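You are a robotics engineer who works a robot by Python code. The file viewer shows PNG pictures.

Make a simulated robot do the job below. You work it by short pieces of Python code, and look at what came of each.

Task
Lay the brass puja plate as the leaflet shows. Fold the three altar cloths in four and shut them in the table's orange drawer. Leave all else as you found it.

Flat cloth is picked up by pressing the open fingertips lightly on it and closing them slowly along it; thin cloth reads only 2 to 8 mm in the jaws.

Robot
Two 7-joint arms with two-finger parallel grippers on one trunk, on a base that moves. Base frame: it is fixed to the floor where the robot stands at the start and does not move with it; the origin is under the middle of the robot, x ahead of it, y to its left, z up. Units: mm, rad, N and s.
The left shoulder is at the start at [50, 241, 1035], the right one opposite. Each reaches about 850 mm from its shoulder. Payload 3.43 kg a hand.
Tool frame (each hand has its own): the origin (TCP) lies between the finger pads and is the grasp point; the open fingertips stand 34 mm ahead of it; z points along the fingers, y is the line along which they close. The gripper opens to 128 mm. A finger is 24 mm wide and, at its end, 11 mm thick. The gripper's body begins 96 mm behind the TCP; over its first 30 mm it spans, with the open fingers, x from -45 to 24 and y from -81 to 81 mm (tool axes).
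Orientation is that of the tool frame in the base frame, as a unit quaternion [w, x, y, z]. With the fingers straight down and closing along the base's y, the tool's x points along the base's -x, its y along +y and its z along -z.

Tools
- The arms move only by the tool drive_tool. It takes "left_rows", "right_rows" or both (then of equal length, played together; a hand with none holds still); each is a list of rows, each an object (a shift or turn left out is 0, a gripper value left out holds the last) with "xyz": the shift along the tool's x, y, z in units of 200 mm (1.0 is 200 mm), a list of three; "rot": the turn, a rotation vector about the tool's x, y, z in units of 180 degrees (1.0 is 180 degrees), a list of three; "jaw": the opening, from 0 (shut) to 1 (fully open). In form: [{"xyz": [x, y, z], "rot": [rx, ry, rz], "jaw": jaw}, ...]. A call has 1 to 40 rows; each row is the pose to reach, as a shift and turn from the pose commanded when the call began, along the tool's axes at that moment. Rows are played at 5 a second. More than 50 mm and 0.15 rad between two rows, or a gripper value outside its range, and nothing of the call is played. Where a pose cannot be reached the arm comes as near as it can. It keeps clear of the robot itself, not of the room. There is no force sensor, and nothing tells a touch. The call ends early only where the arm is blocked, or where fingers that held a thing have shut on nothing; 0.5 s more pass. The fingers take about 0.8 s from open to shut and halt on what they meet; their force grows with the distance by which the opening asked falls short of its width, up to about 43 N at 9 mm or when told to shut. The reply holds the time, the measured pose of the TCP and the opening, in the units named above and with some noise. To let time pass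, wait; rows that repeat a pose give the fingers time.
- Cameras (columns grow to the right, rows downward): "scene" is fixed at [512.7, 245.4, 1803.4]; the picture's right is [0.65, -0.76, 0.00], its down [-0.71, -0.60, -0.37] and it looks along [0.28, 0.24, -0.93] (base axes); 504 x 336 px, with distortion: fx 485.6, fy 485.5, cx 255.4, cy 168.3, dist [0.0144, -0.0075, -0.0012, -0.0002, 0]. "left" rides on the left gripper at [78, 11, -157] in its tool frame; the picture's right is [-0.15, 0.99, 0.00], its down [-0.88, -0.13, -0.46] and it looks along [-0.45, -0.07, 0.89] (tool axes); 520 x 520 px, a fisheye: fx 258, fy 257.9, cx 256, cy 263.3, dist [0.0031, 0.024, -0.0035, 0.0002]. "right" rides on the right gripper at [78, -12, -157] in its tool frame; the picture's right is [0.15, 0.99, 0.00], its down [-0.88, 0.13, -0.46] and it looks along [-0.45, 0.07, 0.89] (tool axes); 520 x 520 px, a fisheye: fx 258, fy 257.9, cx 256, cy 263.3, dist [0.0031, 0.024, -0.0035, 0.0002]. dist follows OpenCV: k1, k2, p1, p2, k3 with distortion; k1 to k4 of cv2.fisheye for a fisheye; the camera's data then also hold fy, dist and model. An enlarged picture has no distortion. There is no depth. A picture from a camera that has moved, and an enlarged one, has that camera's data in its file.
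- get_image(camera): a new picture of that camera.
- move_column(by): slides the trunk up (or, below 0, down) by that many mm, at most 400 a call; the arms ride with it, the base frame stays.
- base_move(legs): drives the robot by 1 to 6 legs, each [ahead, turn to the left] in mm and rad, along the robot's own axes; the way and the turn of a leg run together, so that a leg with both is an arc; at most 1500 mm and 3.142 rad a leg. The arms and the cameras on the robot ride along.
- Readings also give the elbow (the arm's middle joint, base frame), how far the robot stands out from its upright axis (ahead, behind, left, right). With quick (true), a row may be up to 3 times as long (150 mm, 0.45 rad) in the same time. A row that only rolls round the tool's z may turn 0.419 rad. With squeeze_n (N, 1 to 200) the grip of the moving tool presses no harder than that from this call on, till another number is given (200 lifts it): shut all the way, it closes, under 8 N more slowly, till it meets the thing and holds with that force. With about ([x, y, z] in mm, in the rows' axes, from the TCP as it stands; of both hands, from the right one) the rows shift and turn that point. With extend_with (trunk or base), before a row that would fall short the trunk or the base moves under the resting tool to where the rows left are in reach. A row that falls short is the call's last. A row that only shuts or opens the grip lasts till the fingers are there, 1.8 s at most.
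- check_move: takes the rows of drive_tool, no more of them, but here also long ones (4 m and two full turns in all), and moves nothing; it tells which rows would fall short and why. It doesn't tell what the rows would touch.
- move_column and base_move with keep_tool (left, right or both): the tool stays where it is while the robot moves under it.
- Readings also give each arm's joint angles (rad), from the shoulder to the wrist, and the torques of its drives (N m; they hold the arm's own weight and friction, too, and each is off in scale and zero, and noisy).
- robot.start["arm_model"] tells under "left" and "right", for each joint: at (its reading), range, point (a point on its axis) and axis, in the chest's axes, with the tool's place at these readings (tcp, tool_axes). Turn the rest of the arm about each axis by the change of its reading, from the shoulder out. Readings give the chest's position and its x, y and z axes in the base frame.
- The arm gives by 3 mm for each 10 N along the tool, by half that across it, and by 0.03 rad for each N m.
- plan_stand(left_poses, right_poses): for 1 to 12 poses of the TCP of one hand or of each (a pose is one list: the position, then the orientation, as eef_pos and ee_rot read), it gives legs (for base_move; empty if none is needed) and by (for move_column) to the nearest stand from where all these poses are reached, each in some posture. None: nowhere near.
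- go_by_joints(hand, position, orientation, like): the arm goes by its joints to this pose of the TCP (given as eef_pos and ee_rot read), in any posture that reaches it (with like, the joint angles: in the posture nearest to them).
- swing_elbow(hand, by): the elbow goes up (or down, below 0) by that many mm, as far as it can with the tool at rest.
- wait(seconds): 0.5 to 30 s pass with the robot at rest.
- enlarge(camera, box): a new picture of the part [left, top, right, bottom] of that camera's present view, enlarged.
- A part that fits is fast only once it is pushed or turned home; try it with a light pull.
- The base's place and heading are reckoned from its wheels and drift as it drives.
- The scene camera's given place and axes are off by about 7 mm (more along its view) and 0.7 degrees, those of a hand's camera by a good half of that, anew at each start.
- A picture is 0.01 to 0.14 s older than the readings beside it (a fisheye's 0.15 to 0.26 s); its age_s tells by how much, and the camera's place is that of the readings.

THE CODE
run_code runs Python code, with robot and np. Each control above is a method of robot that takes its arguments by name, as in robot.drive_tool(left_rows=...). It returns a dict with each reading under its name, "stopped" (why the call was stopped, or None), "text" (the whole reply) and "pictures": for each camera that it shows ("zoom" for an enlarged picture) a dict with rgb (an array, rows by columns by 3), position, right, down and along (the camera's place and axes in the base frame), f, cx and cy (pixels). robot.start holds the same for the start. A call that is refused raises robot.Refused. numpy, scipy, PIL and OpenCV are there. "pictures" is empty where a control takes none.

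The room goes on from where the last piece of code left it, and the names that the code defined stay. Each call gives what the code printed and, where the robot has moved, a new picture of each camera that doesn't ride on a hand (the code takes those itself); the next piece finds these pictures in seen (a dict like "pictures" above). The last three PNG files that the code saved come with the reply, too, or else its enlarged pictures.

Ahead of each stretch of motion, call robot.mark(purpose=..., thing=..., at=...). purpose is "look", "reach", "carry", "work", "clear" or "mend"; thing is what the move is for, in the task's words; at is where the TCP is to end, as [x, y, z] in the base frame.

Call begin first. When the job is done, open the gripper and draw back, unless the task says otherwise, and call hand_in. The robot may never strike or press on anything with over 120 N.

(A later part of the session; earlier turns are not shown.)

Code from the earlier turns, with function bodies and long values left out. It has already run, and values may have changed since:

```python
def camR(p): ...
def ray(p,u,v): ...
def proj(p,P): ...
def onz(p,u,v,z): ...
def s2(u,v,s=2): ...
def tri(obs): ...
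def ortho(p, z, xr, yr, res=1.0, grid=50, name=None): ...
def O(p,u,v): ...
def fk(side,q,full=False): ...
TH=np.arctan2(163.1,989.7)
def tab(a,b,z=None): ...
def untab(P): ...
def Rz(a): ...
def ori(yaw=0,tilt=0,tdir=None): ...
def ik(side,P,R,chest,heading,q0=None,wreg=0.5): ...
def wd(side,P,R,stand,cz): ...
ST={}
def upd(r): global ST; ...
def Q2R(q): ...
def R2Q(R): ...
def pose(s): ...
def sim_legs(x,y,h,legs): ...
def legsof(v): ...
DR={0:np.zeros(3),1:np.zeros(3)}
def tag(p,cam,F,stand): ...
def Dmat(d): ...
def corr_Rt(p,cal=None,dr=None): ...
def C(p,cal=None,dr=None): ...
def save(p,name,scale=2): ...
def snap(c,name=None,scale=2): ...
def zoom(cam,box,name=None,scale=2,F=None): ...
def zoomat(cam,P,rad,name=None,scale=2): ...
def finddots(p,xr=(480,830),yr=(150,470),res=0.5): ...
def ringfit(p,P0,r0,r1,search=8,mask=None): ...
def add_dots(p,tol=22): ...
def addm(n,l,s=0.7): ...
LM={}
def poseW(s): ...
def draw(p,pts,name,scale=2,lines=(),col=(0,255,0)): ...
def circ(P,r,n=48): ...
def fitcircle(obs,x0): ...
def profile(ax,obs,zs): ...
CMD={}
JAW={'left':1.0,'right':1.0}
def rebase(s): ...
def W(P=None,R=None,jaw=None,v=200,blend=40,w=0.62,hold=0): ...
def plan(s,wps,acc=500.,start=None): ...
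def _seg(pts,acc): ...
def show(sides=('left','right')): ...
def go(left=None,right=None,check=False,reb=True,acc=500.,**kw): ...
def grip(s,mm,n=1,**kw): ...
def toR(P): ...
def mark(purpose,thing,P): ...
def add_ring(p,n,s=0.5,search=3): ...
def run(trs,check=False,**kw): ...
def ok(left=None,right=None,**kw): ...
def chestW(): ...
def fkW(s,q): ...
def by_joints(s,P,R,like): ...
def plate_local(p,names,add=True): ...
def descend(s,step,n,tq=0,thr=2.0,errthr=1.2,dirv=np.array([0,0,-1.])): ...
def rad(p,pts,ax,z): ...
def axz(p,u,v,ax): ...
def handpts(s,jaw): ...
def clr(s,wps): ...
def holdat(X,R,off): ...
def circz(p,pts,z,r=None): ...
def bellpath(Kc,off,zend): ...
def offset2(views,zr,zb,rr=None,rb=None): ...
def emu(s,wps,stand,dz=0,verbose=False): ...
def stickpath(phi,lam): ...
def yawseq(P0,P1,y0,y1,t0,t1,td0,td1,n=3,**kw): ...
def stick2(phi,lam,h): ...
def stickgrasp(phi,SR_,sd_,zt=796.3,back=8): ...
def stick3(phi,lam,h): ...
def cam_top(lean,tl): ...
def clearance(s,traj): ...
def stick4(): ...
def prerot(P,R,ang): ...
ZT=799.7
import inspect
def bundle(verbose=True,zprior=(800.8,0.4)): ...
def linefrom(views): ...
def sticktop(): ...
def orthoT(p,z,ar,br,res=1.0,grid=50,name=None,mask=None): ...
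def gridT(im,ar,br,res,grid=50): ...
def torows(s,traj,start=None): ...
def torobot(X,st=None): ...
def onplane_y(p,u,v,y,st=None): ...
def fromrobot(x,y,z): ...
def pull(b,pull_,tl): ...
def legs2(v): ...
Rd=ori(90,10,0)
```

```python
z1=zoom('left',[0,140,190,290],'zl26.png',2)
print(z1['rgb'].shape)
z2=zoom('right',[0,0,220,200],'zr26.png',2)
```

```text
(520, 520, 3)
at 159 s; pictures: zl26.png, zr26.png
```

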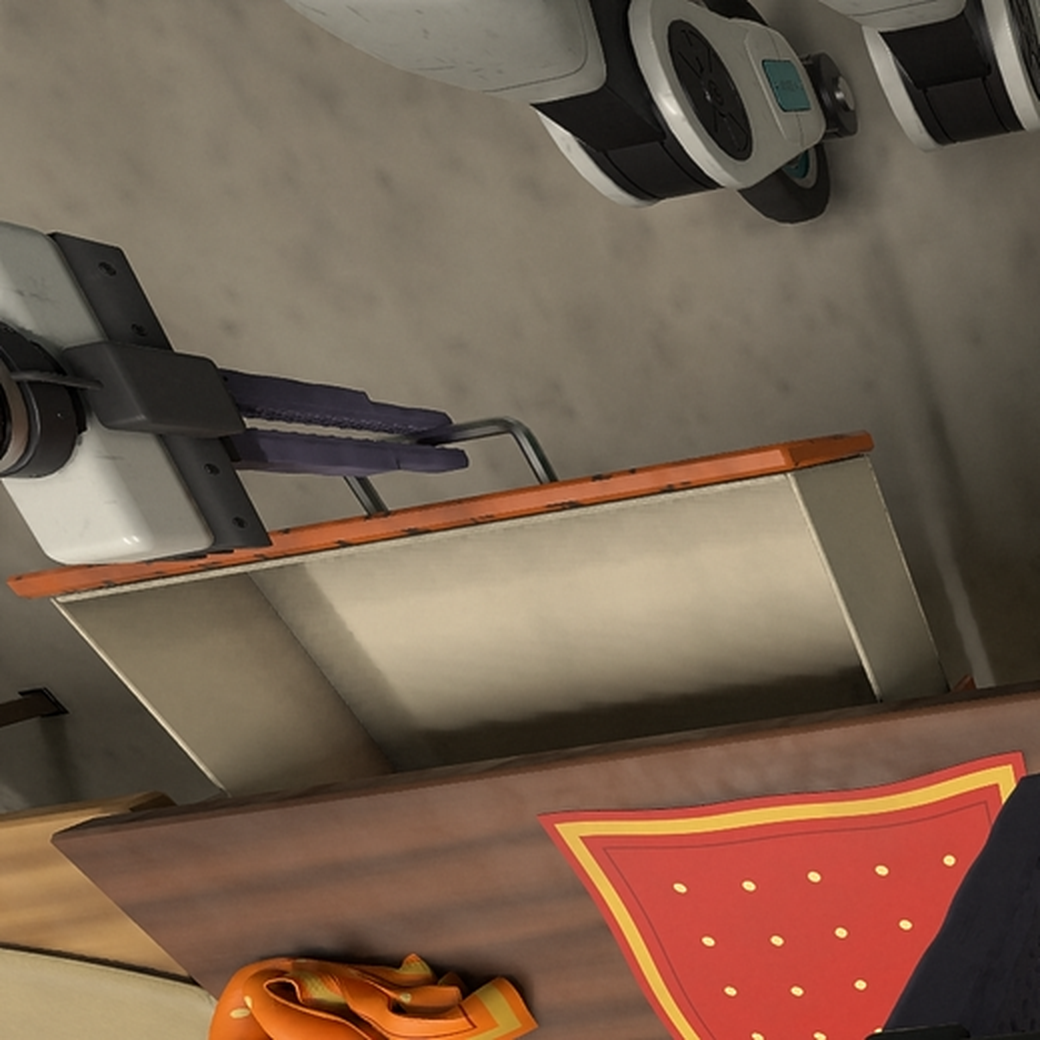

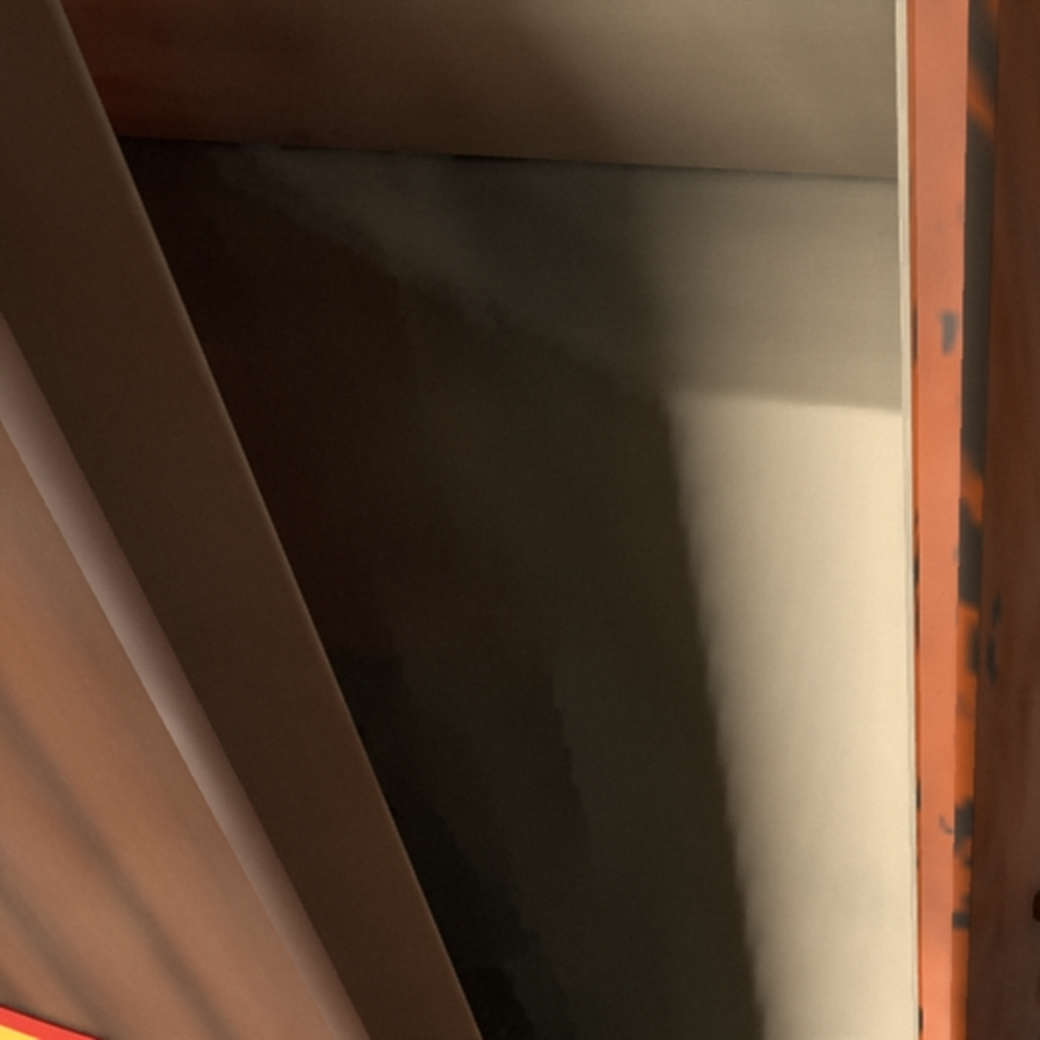

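```python
def ona(p,u,v,a):
    o,d=ray(p,u,v); ot=untab(o); dt=untab(o+d)-ot
    return ot+dt*(a-ot[0])/dt[0]
def onb(p,u,v,b):
    o,d=ray(p,u,v); ot=untab(o); dt=untab(o+d)-ot
    return ot+dt*(b-ot[1])/dt[1]
c=C(z1)
print('cam',untab(c['position']))
for nm,(u,v) in dict(Ltop_front=(790,473),Ltop_back=(880,700),Lbot_front=(868,457),Lbot_back=(950,690),Rtop_front=(53,600),Rtop_back=(222,790),Rfloor_f=(250,575),Rfloor_b=(395,770),panelL=(783,448),panelR=(8,580)).items():
    print(nm,[ (z,np.round(untab(onz(c,*s2(u,v),z))[:2])) for z in (765,755,745,675,665,655)])
c2=C(z2); print('cam',untab(c2['position']))
for nm,(u,v) in dict(f1=(895,178),f2=(125,138)).items():
    print(nm,[ (z,np.round(untab(onz(c2,*s2(u,v),z))[:2])) for z in (685,675,665,655)])
```

```text
cam [-159.66388939  319.48768022 1216.20537472]
Ltop_front [(765, array([-147.,   63.])), (755, array([-147.,   57.])), (745, array([-147.,   51.])), (675, array([-145.,   12.])), (665, array([-145.,    6.])), (655, array([-144.,    0.]))]
Ltop_back [(765, array([-7., 62.])), (755, array([-4., 56.])), (745, array([-1., 51.])), (675, array([23., 11.])), (665, array([26.,  5.])), (655, array([30., -1.]))]
Lbot_front [(765, array([-149.,  109.])), (755, array([-148.,  105.])), (745, array([-148.,  100.])), (675, array([-146.,   67.])), (665, array([-146.,   63.])), (655, array([-146.,   58.]))]
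Lbot_back [(765, array([ -7., 109.])), (755, array([ -4., 104.])), (745, array([ -1., 100.])), (675, array([23., 67.])), (665, array([26., 63.])), (655, array([30., 58.]))]
Rtop_front [(765, array([-146., -410.])), (755, array([-146., -426.])), (745, array([-146., -442.])), (675, array([-144., -556.])), (665, array([-143., -572.])), (655, array([-143., -588.]))]
Rtop_back [(765, array([ -12., -410.])), (755, array([  -9., -426.])), (745, array([  -6., -442.])), (675, array([  17., -556.])), (665, array([  20., -572.])), (655, array([  24., -588.]))]
Rfloor_f [(765, array([-142., -281.])), (755, array([-142., -294.])), (745, array([-141., -307.])), (675, array([-138., -400.])), (665, array([-138., -414.])), (655, array([-138., -427.]))]
Rfloor_b [(765, array([  -8., -282.])), (755, array([  -5., -295.])), (745, array([  -2., -309.])), (675, array([  22., -402.])), (665, array([  25., -415.])), (655, array([  29., -429.]))]
panelL [(765, array([-160.,   64.])), (755, array([-160.,   59.])), (745, array([-160.,   53.])), (675, array([-160.,   14.])), (665, array([-160.,    8.])), (655, array([-160.,    2.]))]
panelR [(765, array([-161., -426.])), (755, array([-161., -443.])), (745, array([-161., -459.])), (675, array([-162., -575.])), (665, array([-162., -592.])), (655, array([-162., -608.]))]
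cam [-223.24537079 -262.59044687  891.96666719]
f1 [(685, array([-104., -405.])), (675, array([ -99., -412.])), (665, array([ -93., -419.])), (655, array([ -87., -426.]))]
f2 [(685, array([ 142., -405.])), (675, array([ 160., -412.])), (665, array([ 178., -418.])), (655, array([ 196., -425.]))]
at 159 s; pictures: none, as the robot has not moved
```

```python
o=np.array([0,0,24.])
E=holdat(tab(-33-225,-185,709.5),Rd,o)
mark('work','drawer',E)
go(right=[W(E,Rd,v=110)],reb=False)
ax=Rd[:,2]
RL0=ori(0,22,0); RR0=ori(180,22,0)
wr=[W(E,Rd,26,hold=1),W(E-45*ax,Rd,v=150,blend=25),W(tab(-215,-190,860),ori(95,5,0),50),W(tab(-40,-175,950),ori(150,12,0)),W(tab(100,-160,950),RR0)]
wl=[W(tab(100,125,950),RL0,50,v=100)]
ok(left=wl,right=wr)
pR=snap('right','R11.png')
```

```text
t 160.5 4 rows
right tab [-260.  -184.8  733.4] err [-2.1 -0.5 -0.3] rot err 0.0151 open 9.6 q [0.36, 0.93, -1.45, 2.29, -2.87, 1.39, 3.0] elb [-354. -471. 1032.]
20 rows; every row is in reach
at 160 s; pictures: scene, R11.png
```

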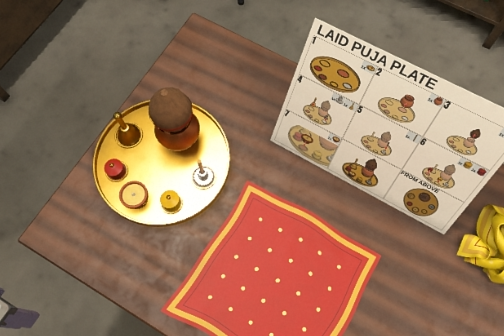

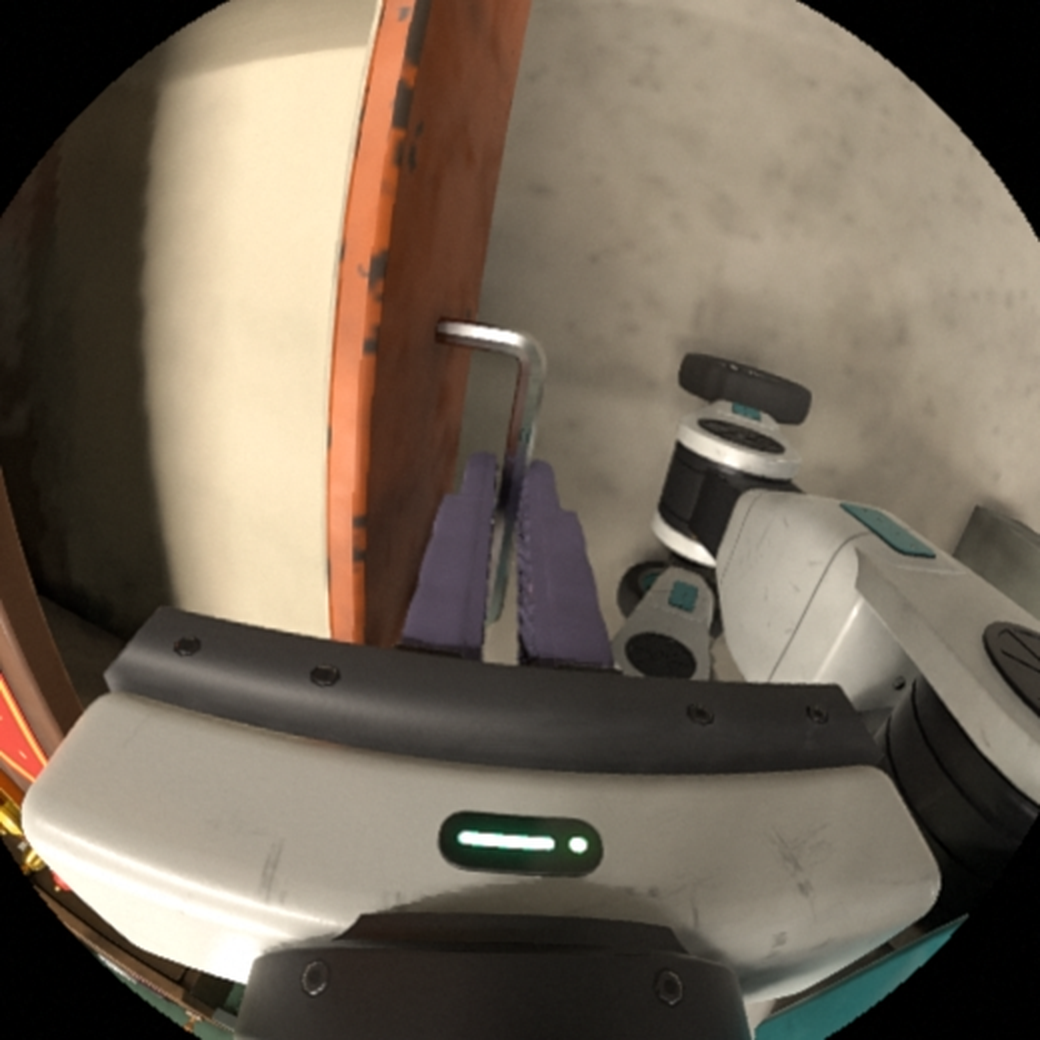

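```python
clr('left',wl); clr('right',wr)
mark('clear','drawer',tab(100,-160,950))
go(left=[W(hold=4)]+wl if False else wl,right=wr)
pR=snap('right','R12.png'); pL=snap('left','L27.png')
```

```text
left {'pot': (252, 14), 'bell': (317, 11), 'stick': (195, 14), 'red': (254, 10), 'yellow': (151, 14), 'lamp': (181, 12), 'leaflet': (359, 14), 'table': (114.3, 14)}
right {'pot': (470, 19), 'bell': (569, 19), 'stick': (398, 19), 'red': (527, 19), 'yellow': (390, 19), 'lamp': (444, 19), 'leaflet': (359, 19), 'table': (112.1, 16)}
t 165.0 20 rows
left tab [ 99.9 125.2 950.1] err [ 0.1 -0.2 -0.1] rot err 0.0047 open 49.9 q [1.48, 0.5, -1.6, 1.58, 1.14, -1.33, 1.14] elb [-138.  379. 1192.]
right tab [ 100.2 -165.4  948.6] err [-1.   5.3  1.4] rot err 0.0155 open 49.7 q [1.19, 0.6, -1.2, 1.61, -2.17, 1.5, 0.92] elb [-175. -394. 1127.]
at 165 s; pictures: scene, R12.png, L27.png
```

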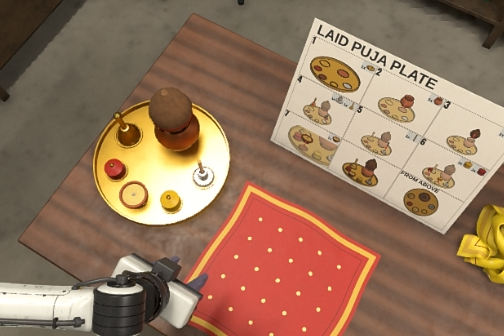

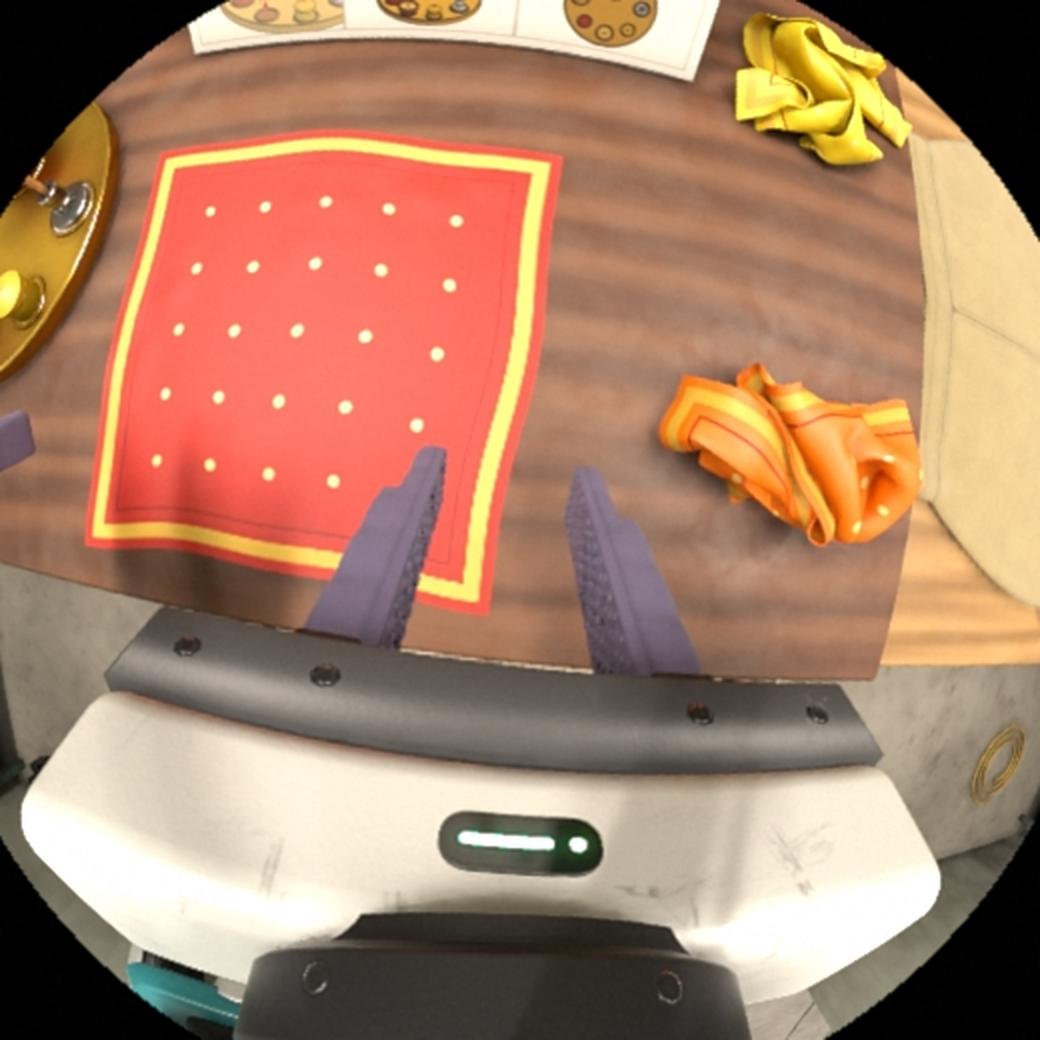

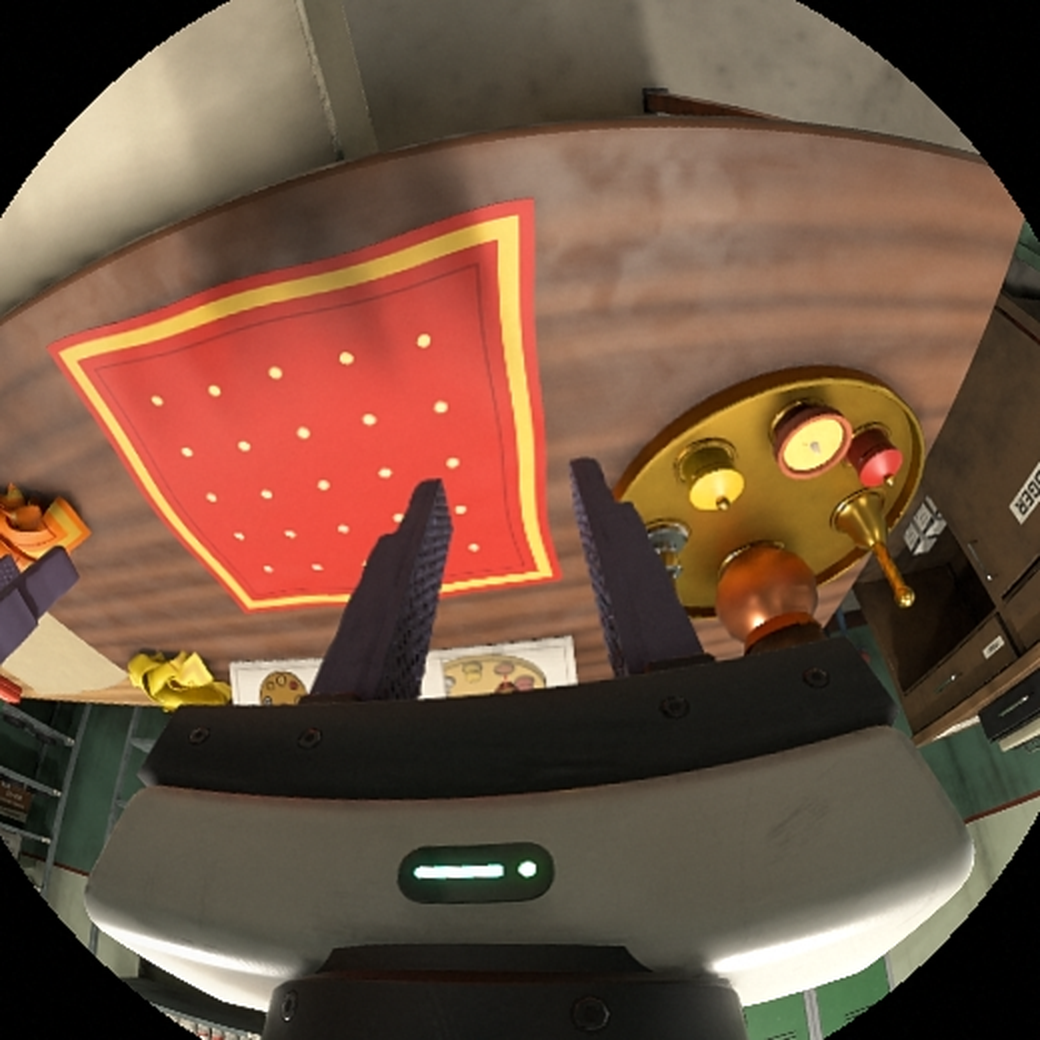

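```python
zo3=zoomat('right',tab(165,-380,820),150,'zo3.png'); zy3=zoomat('right',tab(520,-390,820),150,'zy3.png')
for stand_a in (-355,):
  for tilt in (18,22,26):
    print(tilt,'L',emu('left',[W(tab(335,132,834),ori(0,tilt,0))],(stand_a,9,-0.3)))
    print(tilt,'R',emu('right',[W(tab(335,-160,834),ori(180,tilt,0))],(stand_a,9,-0.3)))
print(LM.keys())
```

```text
18 L 6/6 every row is in reach
18 R 6/6 every row is in reach
22 L 6/6 every row is in reach
22 R 6/6 every row is in reach
26 L 6/6 every row is in reach
26 R 6/6 every row is in reach
dict_keys(['cc_fl', 'cc_fr', 'cc_nl', 'cc_nr', 'cocotop', 'dot0', 'dot1', 'dot10', 'dot11', 'dot12', 'dot13', 'dot14', 'dot15', 'dot16', 'dot17', 'dot18', 'dot19', 'dot2', 'dot20', 'dot21', 'dot22', 'dot23', 'dot24', 'dot3', 'dot4', 'dot5', 'dot6', 'dot7', 'dot8', 'dot9', 'footL', 'holdertop', 'redknob', 'ring_bell', 'ring_holder', 'ring_lamp', 'ring_pot', 'ring_red', 'ring_yellow', 'stickR', 'tc_l', 'tc_r', 'mouth', 'stickL', 'wick', 'yknob', 'bknob', 'ctip', 'htop2'])
at 165 s; pictures: scene, zo3.png, zy3.png
```

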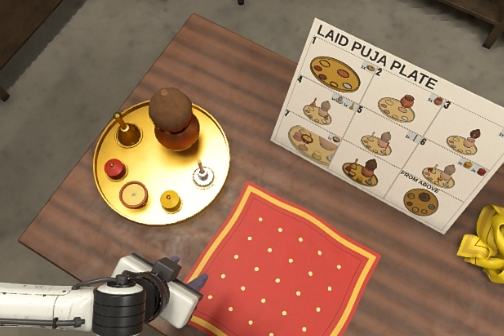

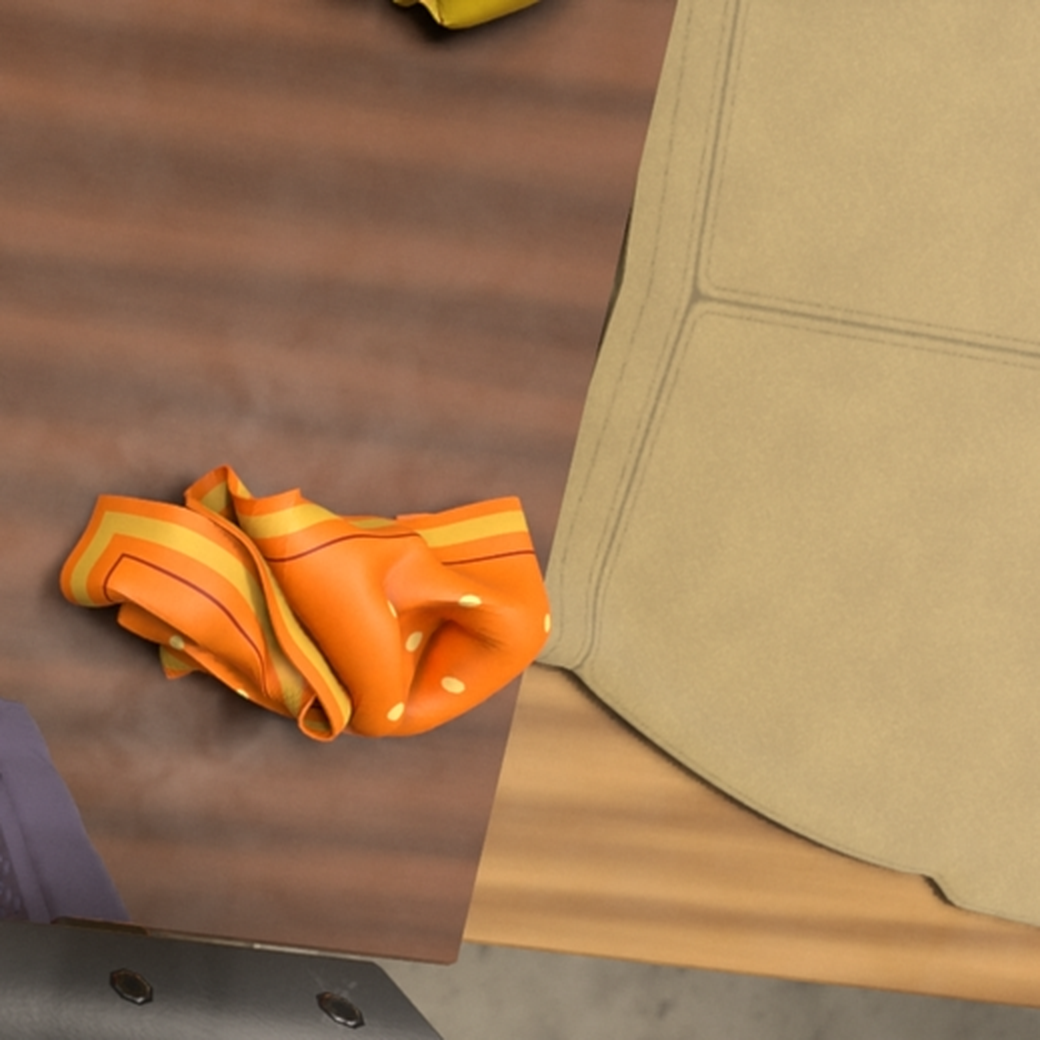

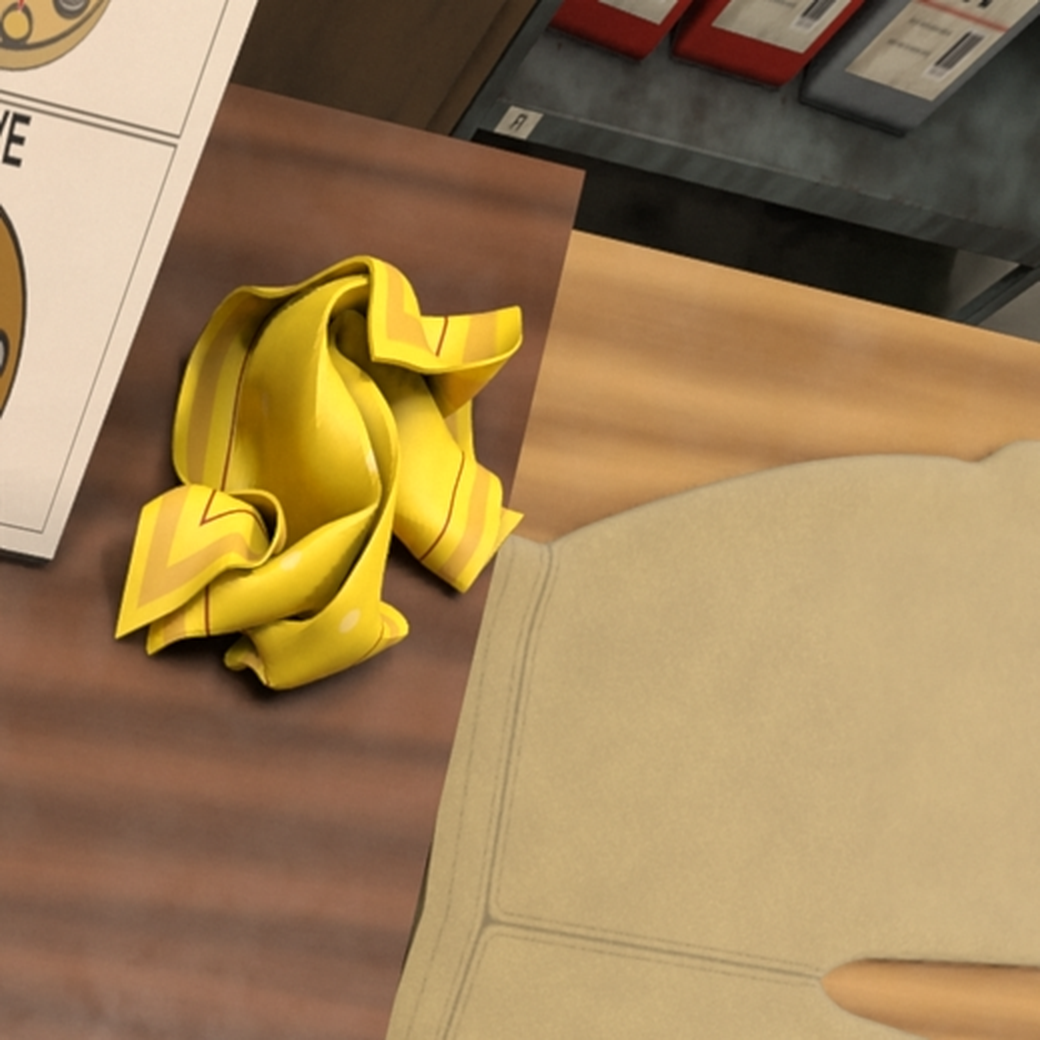

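```python
print(add_dots(pR),add_dots(pL))
mark('reach','red altar cloth',tab(223,125,950))
r=upd(robot.base_move(legs=[[122,0]])); print(r['stopped'],ST['robot x, y, heading'],ST['t'])
STAND=4; DR[4]=DR[3].copy()
pR=snap('right','R13.png'); pL=snap('left','L28.png')
print(add_dots(pR),add_dots(pL)); bundle()
rebase('left'); rebase('right'); show()
c,h=chestW(); print(untab(c),np.degrees(h-TH))
for k in ('cc_fl','cc_fr','cc_nl','cc_nr'): print(k,untab(LM[k]).round(1))
```

```text
24 21
None [105.9, 233.5, 0.152] 170.4
16 24
scene [-0.1  0.9 -1.1 -9.2  2.4  6.4]
left [ 1.2 -4.6 -2.9 -4.2 -1.1  2.1]
right [ 2.6 -0.5 -2.  -2.2 -2.6 -2.8]
drift {0: [0.0, 0.0, 0.0], 1: [-10.4, 3.1, 2.0], 2: [-9.5, 4.2, 9.0], 3: [-7.8, 1.7, 6.1], 4: [-8.3, 2.2, 5.8]} zdot 800.2 zring 804.3 rms 0.35
left tab [219.9 124.9 950.1] err [0. 0. 0.] rot err 0.0 open 49.9 q [1.48, 0.5, -1.6, 1.58, 1.14, -1.33, 1.14] elb [ -16.  376. 1192.]
right tab [ 219.6 -165.8  948.5] err [0. 0. 0.] rot err 0.0 open 49.7 q [1.19, 0.6, -1.2, 1.61, -2.17, 1.5, 0.93] elb [ -56. -397. 1127.]
[-358.27702871    8.5359962  1218.5       ] -0.3403981946794784
cc_fl [350.5 149.2 800.2]
cc_fr [ 349.3 -175.6  800.5]
cc_nl [ 26.9 157.5 800.4]
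cc_nr [  25.3 -166.2  800.2]
at 170 s; pictures: scene, R13.png, L28.png
```

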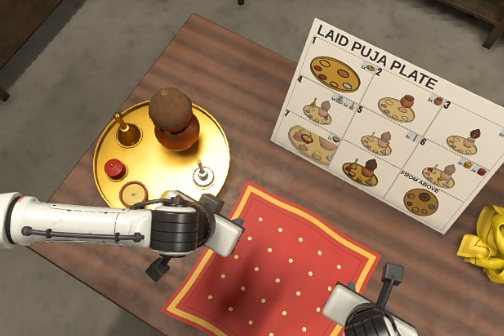

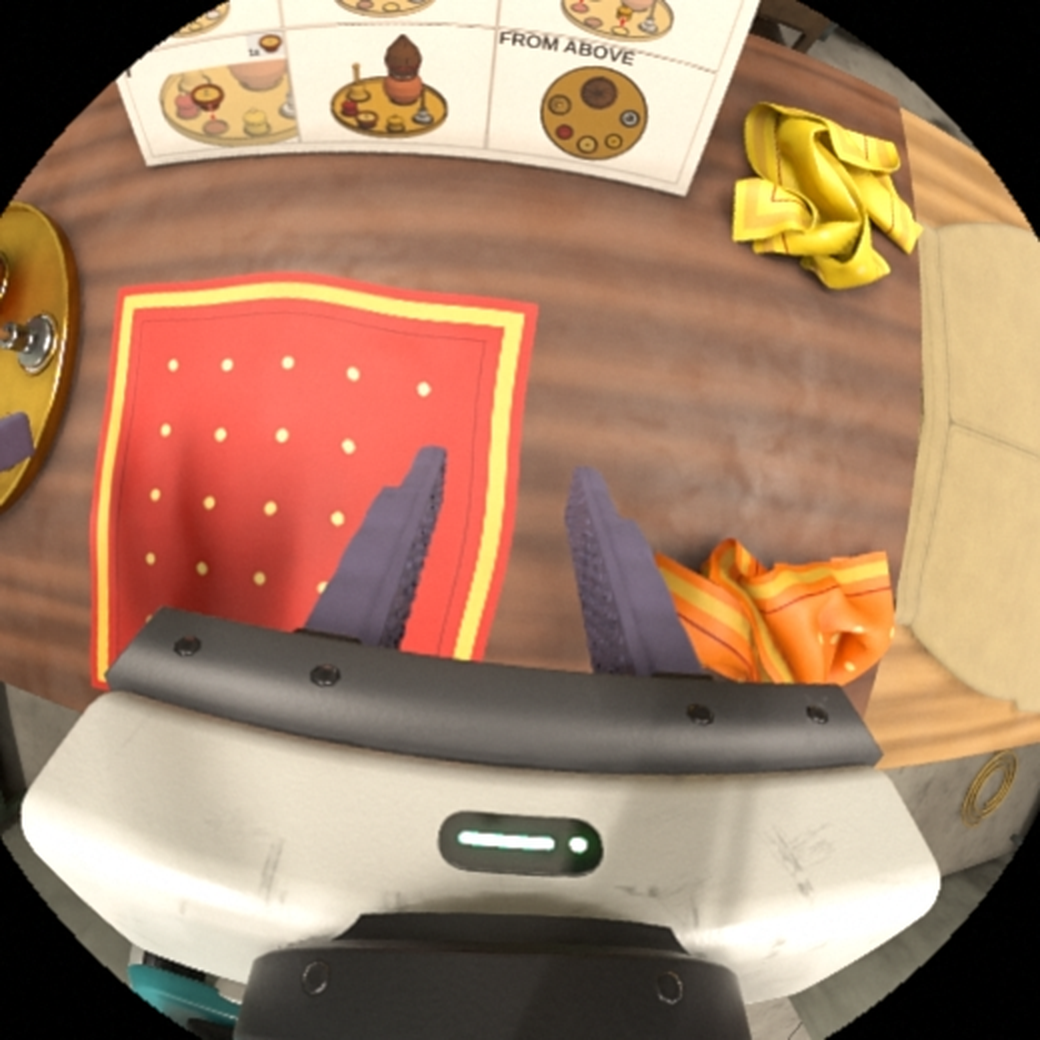

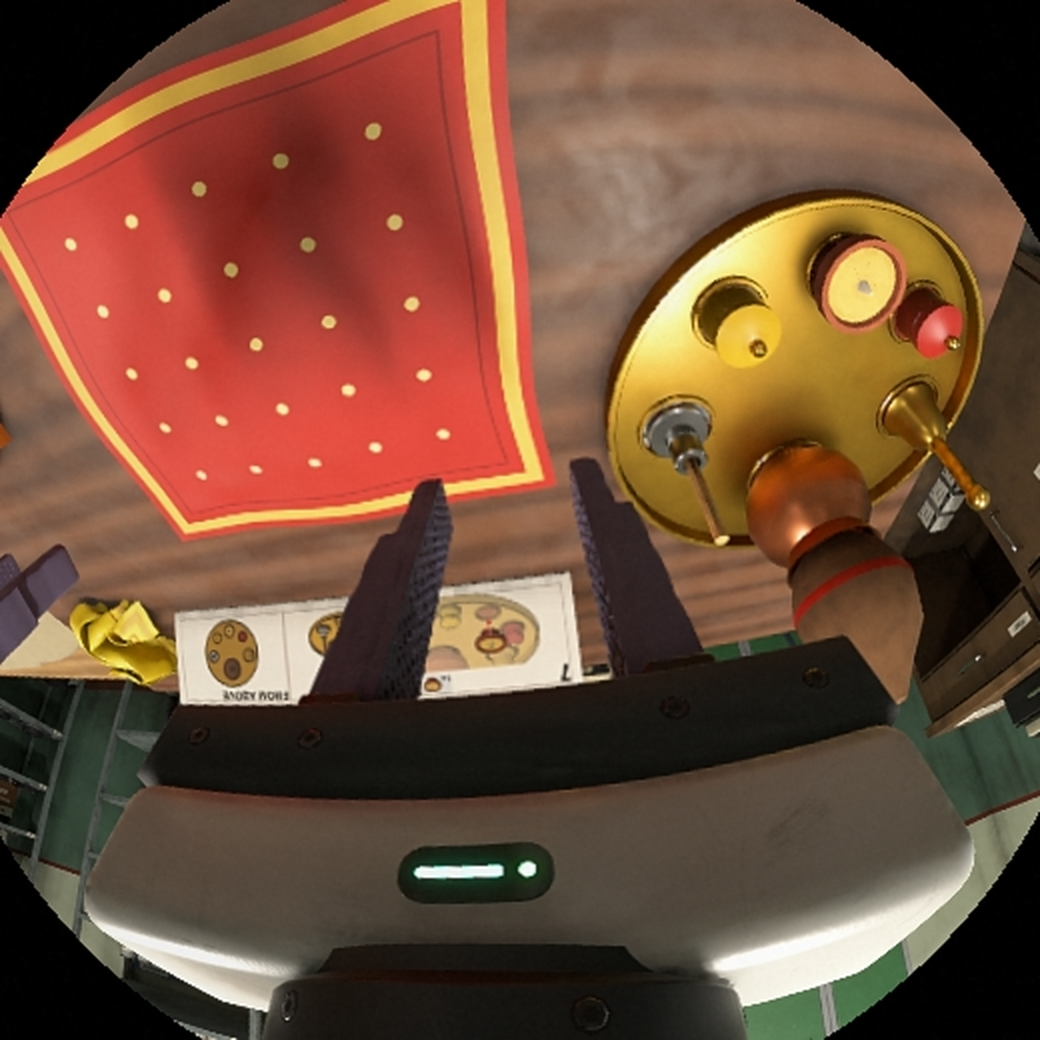

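```python
PR,RR=poseW('right'); PL,RL=poseW('left')
zf=zoomat('left',PR+RR[:,2]*10,50,'zf1.png'); zf2=zoomat('right',PL+RL[:,2]*10,50,'zf2.png')
for tilt in (8,12,15):
    print(tilt); ok(left=[W(tab(335,132,834),ori(0,tilt,0))],right=[W(tab(335,-160,834),ori(180,tilt,0))])
zy4=zoomat('right',tab(520,-390,820),150)
```

```text
8
6 rows; left hand would fall short: row 5, 6 (row 5: the arm is stretched; short by 10.0 mm and 0.017 rad; no clear posture reaches the last pose from here; it does with the base 100.0 mm ahead and 0.0 to the left; it does with the tool turned by [0.087, -0.524, 0.0] rad about the base axes; with extend_with the robot looks for a place from which the rows are in reach)
right hand would fall short: row 5, 6 (row 5: joint 4 at its end (1 is at the shoulder); short by 7.0 mm and 0.017 rad; no clear posture reaches the last pose from here; it does with the base 100.0 mm ahead and 0.0 to the left; it does with the tool turned by [0.419, -0.314, 0.052] rad about the base axes; with extend_with the robot looks for a place from which the rows are in reach)
12
6 rows; left hand would fall short: row 6 (row 6: the arm is stretched; short by 12.0 mm and 0.017 rad; the last pose is in reach with the trunk moved by -100.0 mm; with extend_with the robot looks for a place from which the rows are in reach)
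right hand would fall short: row 6 (row 6: the arm is stretched; short by 7.0 mm and 0.0 rad; the last pose is in reach with the trunk moved by -50.0 mm; with extend_with the robot looks for a place from which the rows are in reach)
15
6 rows; every row is in reach
at 170 s; pictures: scene, zf1.png, zf2.png
```

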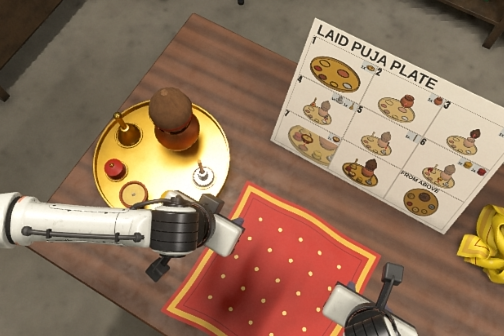

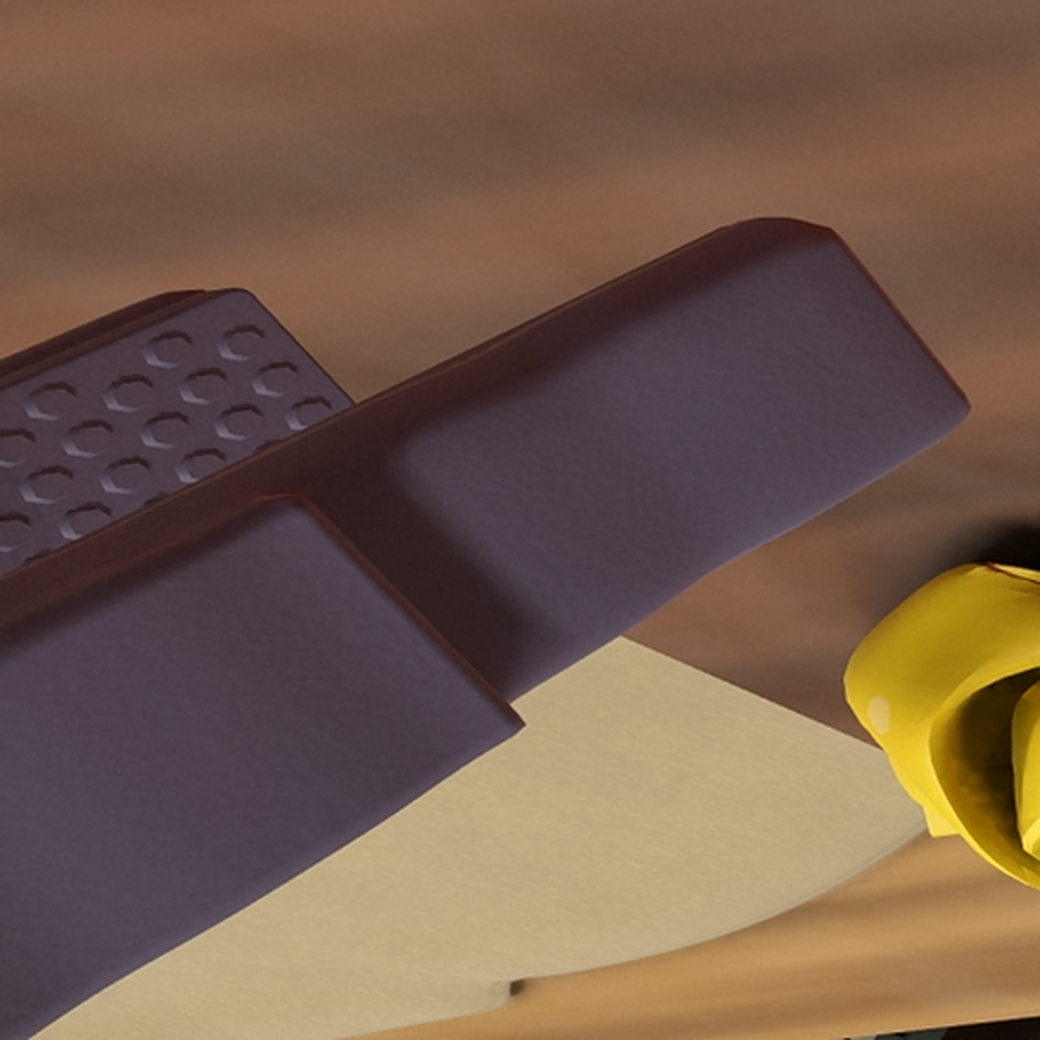

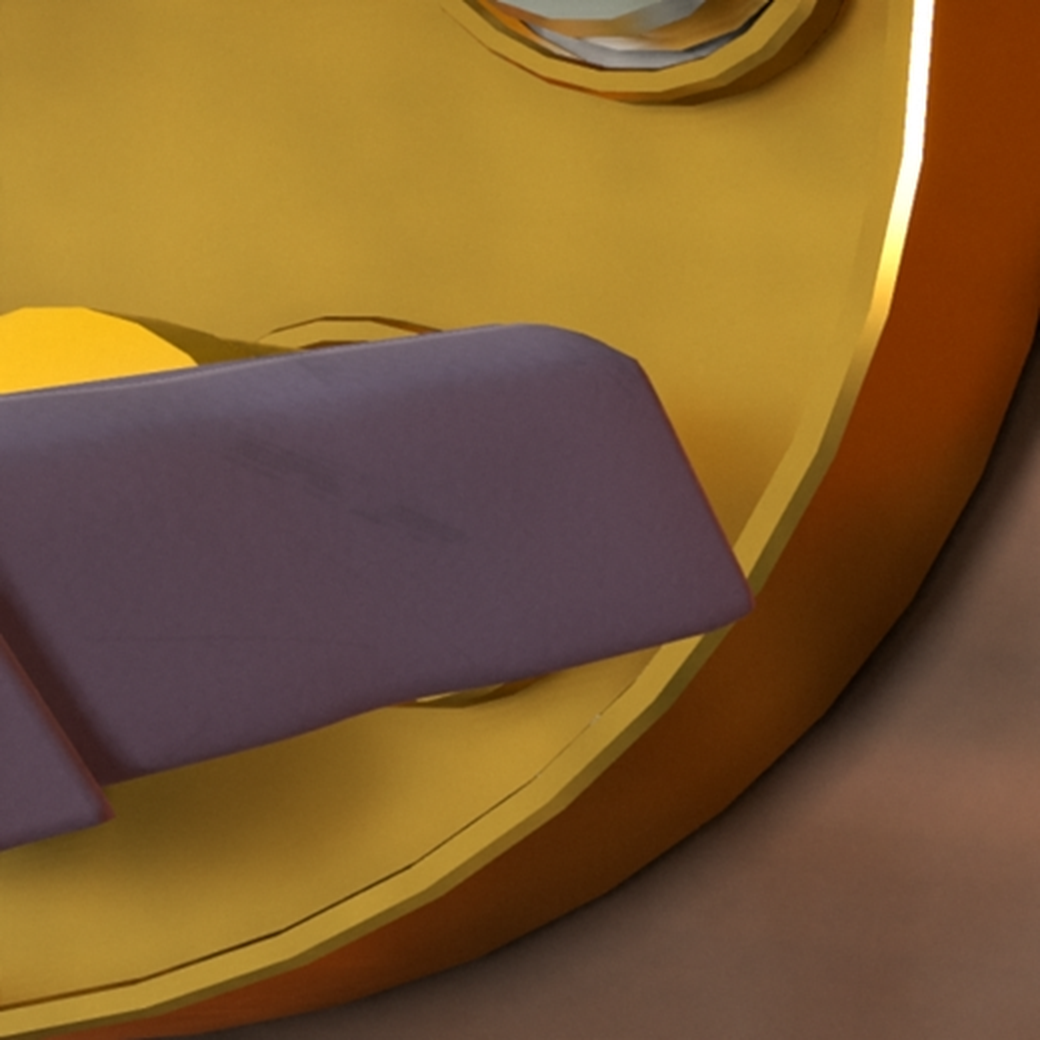

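```python
def tipz(tilt,z=ZT): t=np.radians(tilt); return z+34*np.cos(t)+11*np.sin(abs(t))
def tipoff(tilt): return np.array([0,0,34.])
RL=ori(0,17,0); RR=ori(180,17,0); zc=tipz(17); print(zc)
PL=tab(334,118,zc-2.0); PR=tab(333,-144.5,zc-2.0)
wl=[W(tab(322,118,zc+30),RL,46,v=170,blend=20),W(PL,RL,v=45)]
wr=[W(tab(321,-144.5,zc+30),RR,46,v=170,blend=20),W(PR,RR,v=45)]
clr('left',wl); clr('right',wr)
if ok(left=wl,right=wr):
    mark('reach','red altar cloth',PL)
    go(left=wl,right=wr,squeeze_n=200)
    zl=zoomat('left',tab(334,118,805),70,'zl30.png'); zr=zoomat('right',tab(334,-144,805),70,'zr30.png')
print(ST['chest position'])
```

```text
835.4304504546933
left {'pot': (94, 7), 'bell': (229, 7), 'stick': (39, 7), 'red': (214, 7), 'yellow': (104, 1), 'lamp': (159, 7), 'leaflet': (105, 7), 'table': (-2.3, 7)}
right {'pot': (357, 7), 'bell': (487, 7), 'stick': (295, 7), 'red': (459, 7), 'yellow': (319, 7), 'lamp': (383, 7), 'leaflet': (106, 7), 'table': (-2.3, 7)}
8 rows; every row is in reach
t 173.0 8 rows
left tab [333.9 117.2 837.3] err [-0.1  0.8 -3.9] rot err 0.0054 open 45.8 q [1.29, -0.04, -1.51, 0.36, 1.27, -1.06, 0.46] elb [-1.000e+00  2.130e+02  1.135e+03]
right tab [ 333.  -143.5  837.6] err [ 0.1 -1.  -4.2] rot err 0.0011 open 45.6 q [1.23, 0.06, -1.23, 0.48, -2.13, 1.13, 0.42] elb [  -9. -239. 1120.]
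[104.3, 233.4, 1218.5]
at 173 s; pictures: scene, zl30.png, zr30.png
```

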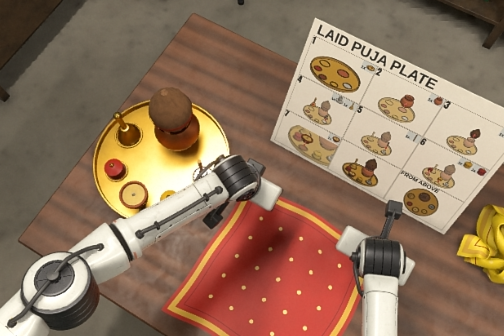

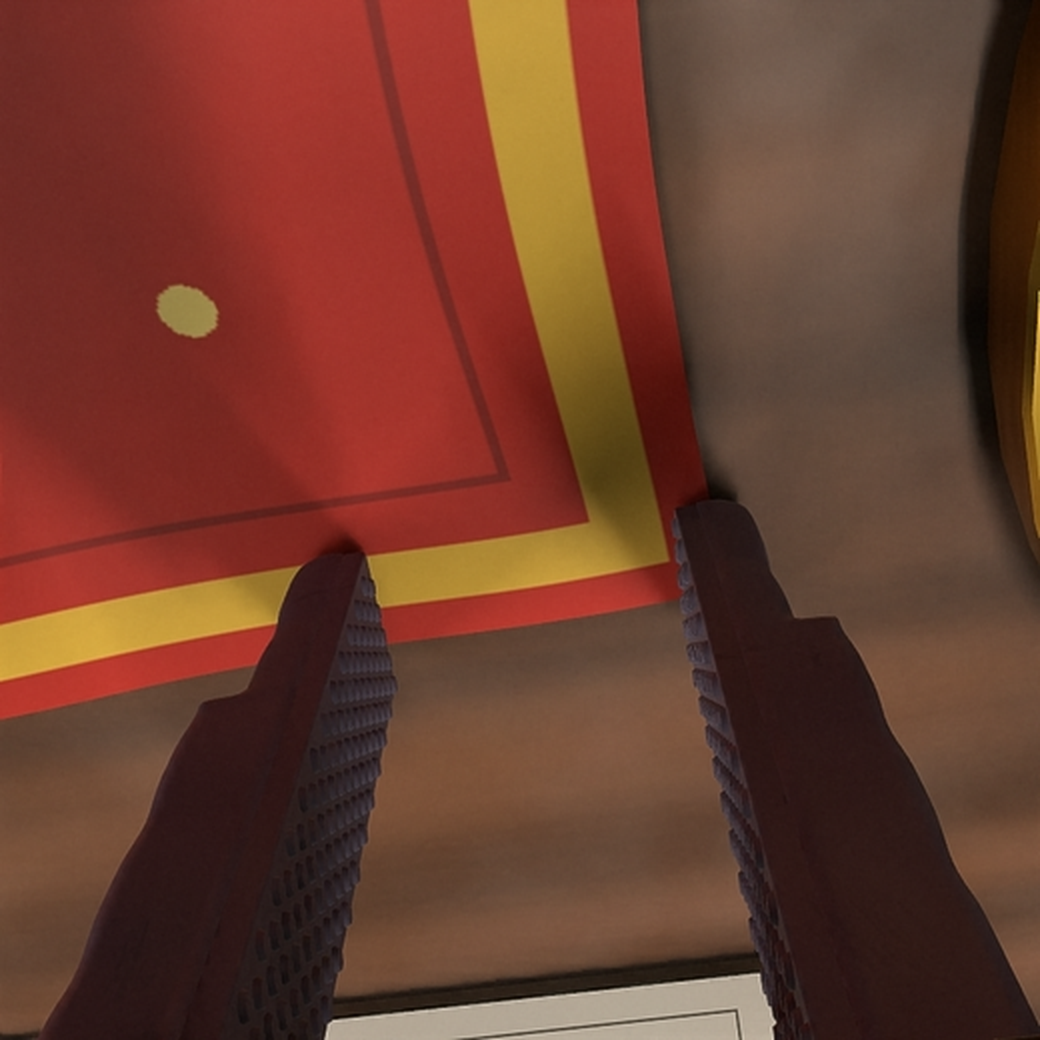

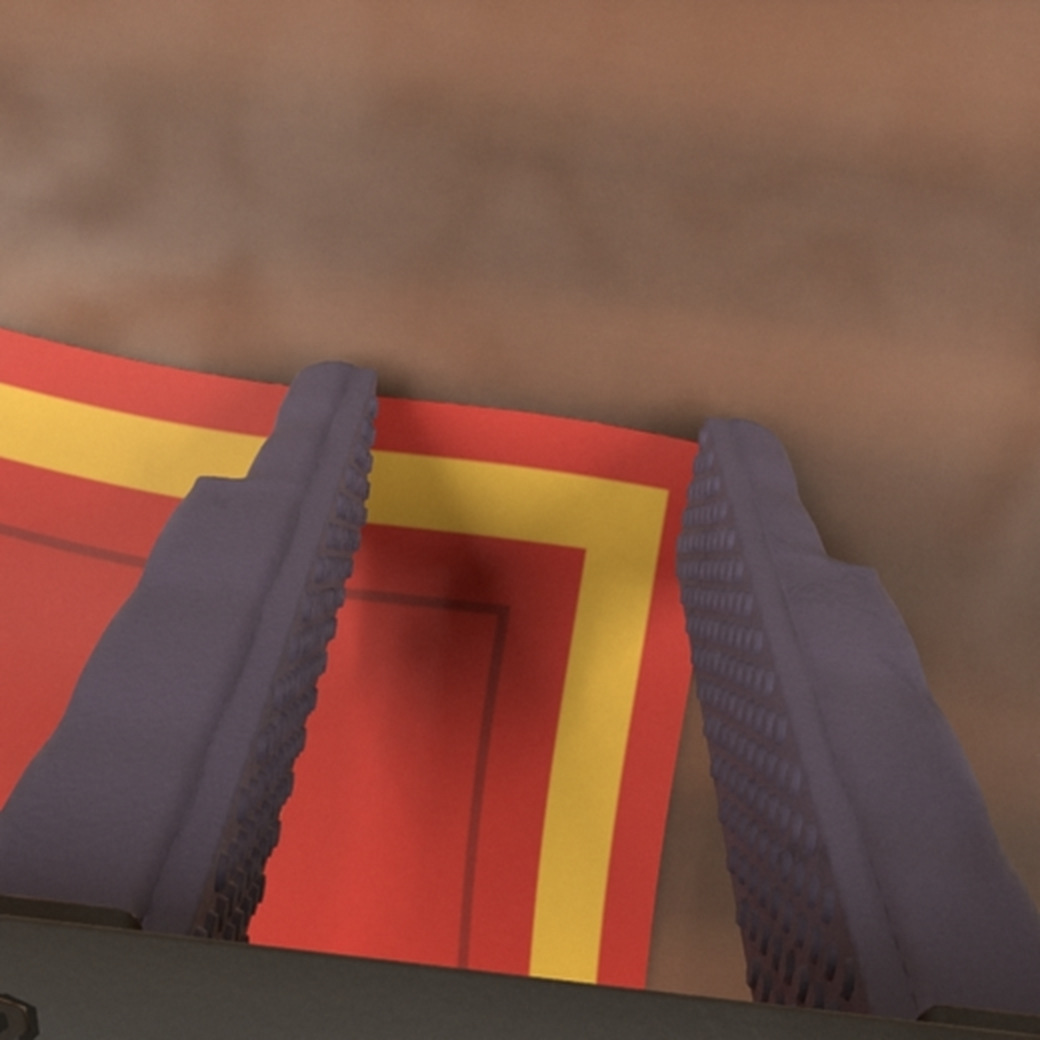

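```python
def tdir(a,b,z=0): return tab(a,b,z)-tab(0,0,0)
def pinch(moves,n=8,**kw):
    """moves: side -> world shift of TCP during the closing"""
    trs={}
    for s,d in moves.items():
        P,R=CMD[s]; j=JAW[s]; tr=[]
        for i in range(1,n+1):
            f=max(0,(i-1)/n)
            tr.append((P+np.array(d)*f,R,j*(1-i/n)))
        tr.append((P+np.array(d),R,0.)); trs[s]=tr
    return run(trs,**kw)
mark('work','red altar cloth',CMD['left'][0]+tdir(0,-16,1))
pinch({'left':tdir(0,-16,1),'right':tdir(0,16,1)})
zl=zoomat('left',tab(334,102,805),70,'zl31.png'); zr=zoomat('right',tab(334,-128,805),70,'zr31.png')
```

```text
t 175.6 9 rows
left tab [334.1 101.5 837.5] err [-0.2  0.5 -3.1] rot err 0.0051 open 2.4 q [1.3, -0.15, -1.48, 0.17, 1.28, -1.05, 0.38] elb [  -7.  177. 1138.]
right tab [ 333.3 -126.8  837.7] err [-0.1 -1.7 -3.3] rot err 0.0093 open 2.4 q [1.24, 0.02, -1.23, 0.42, -2.12, 1.12, 0.41] elb [  -9. -224. 1123.]
at 176 s; pictures: scene, zl31.png, zr31.png
```

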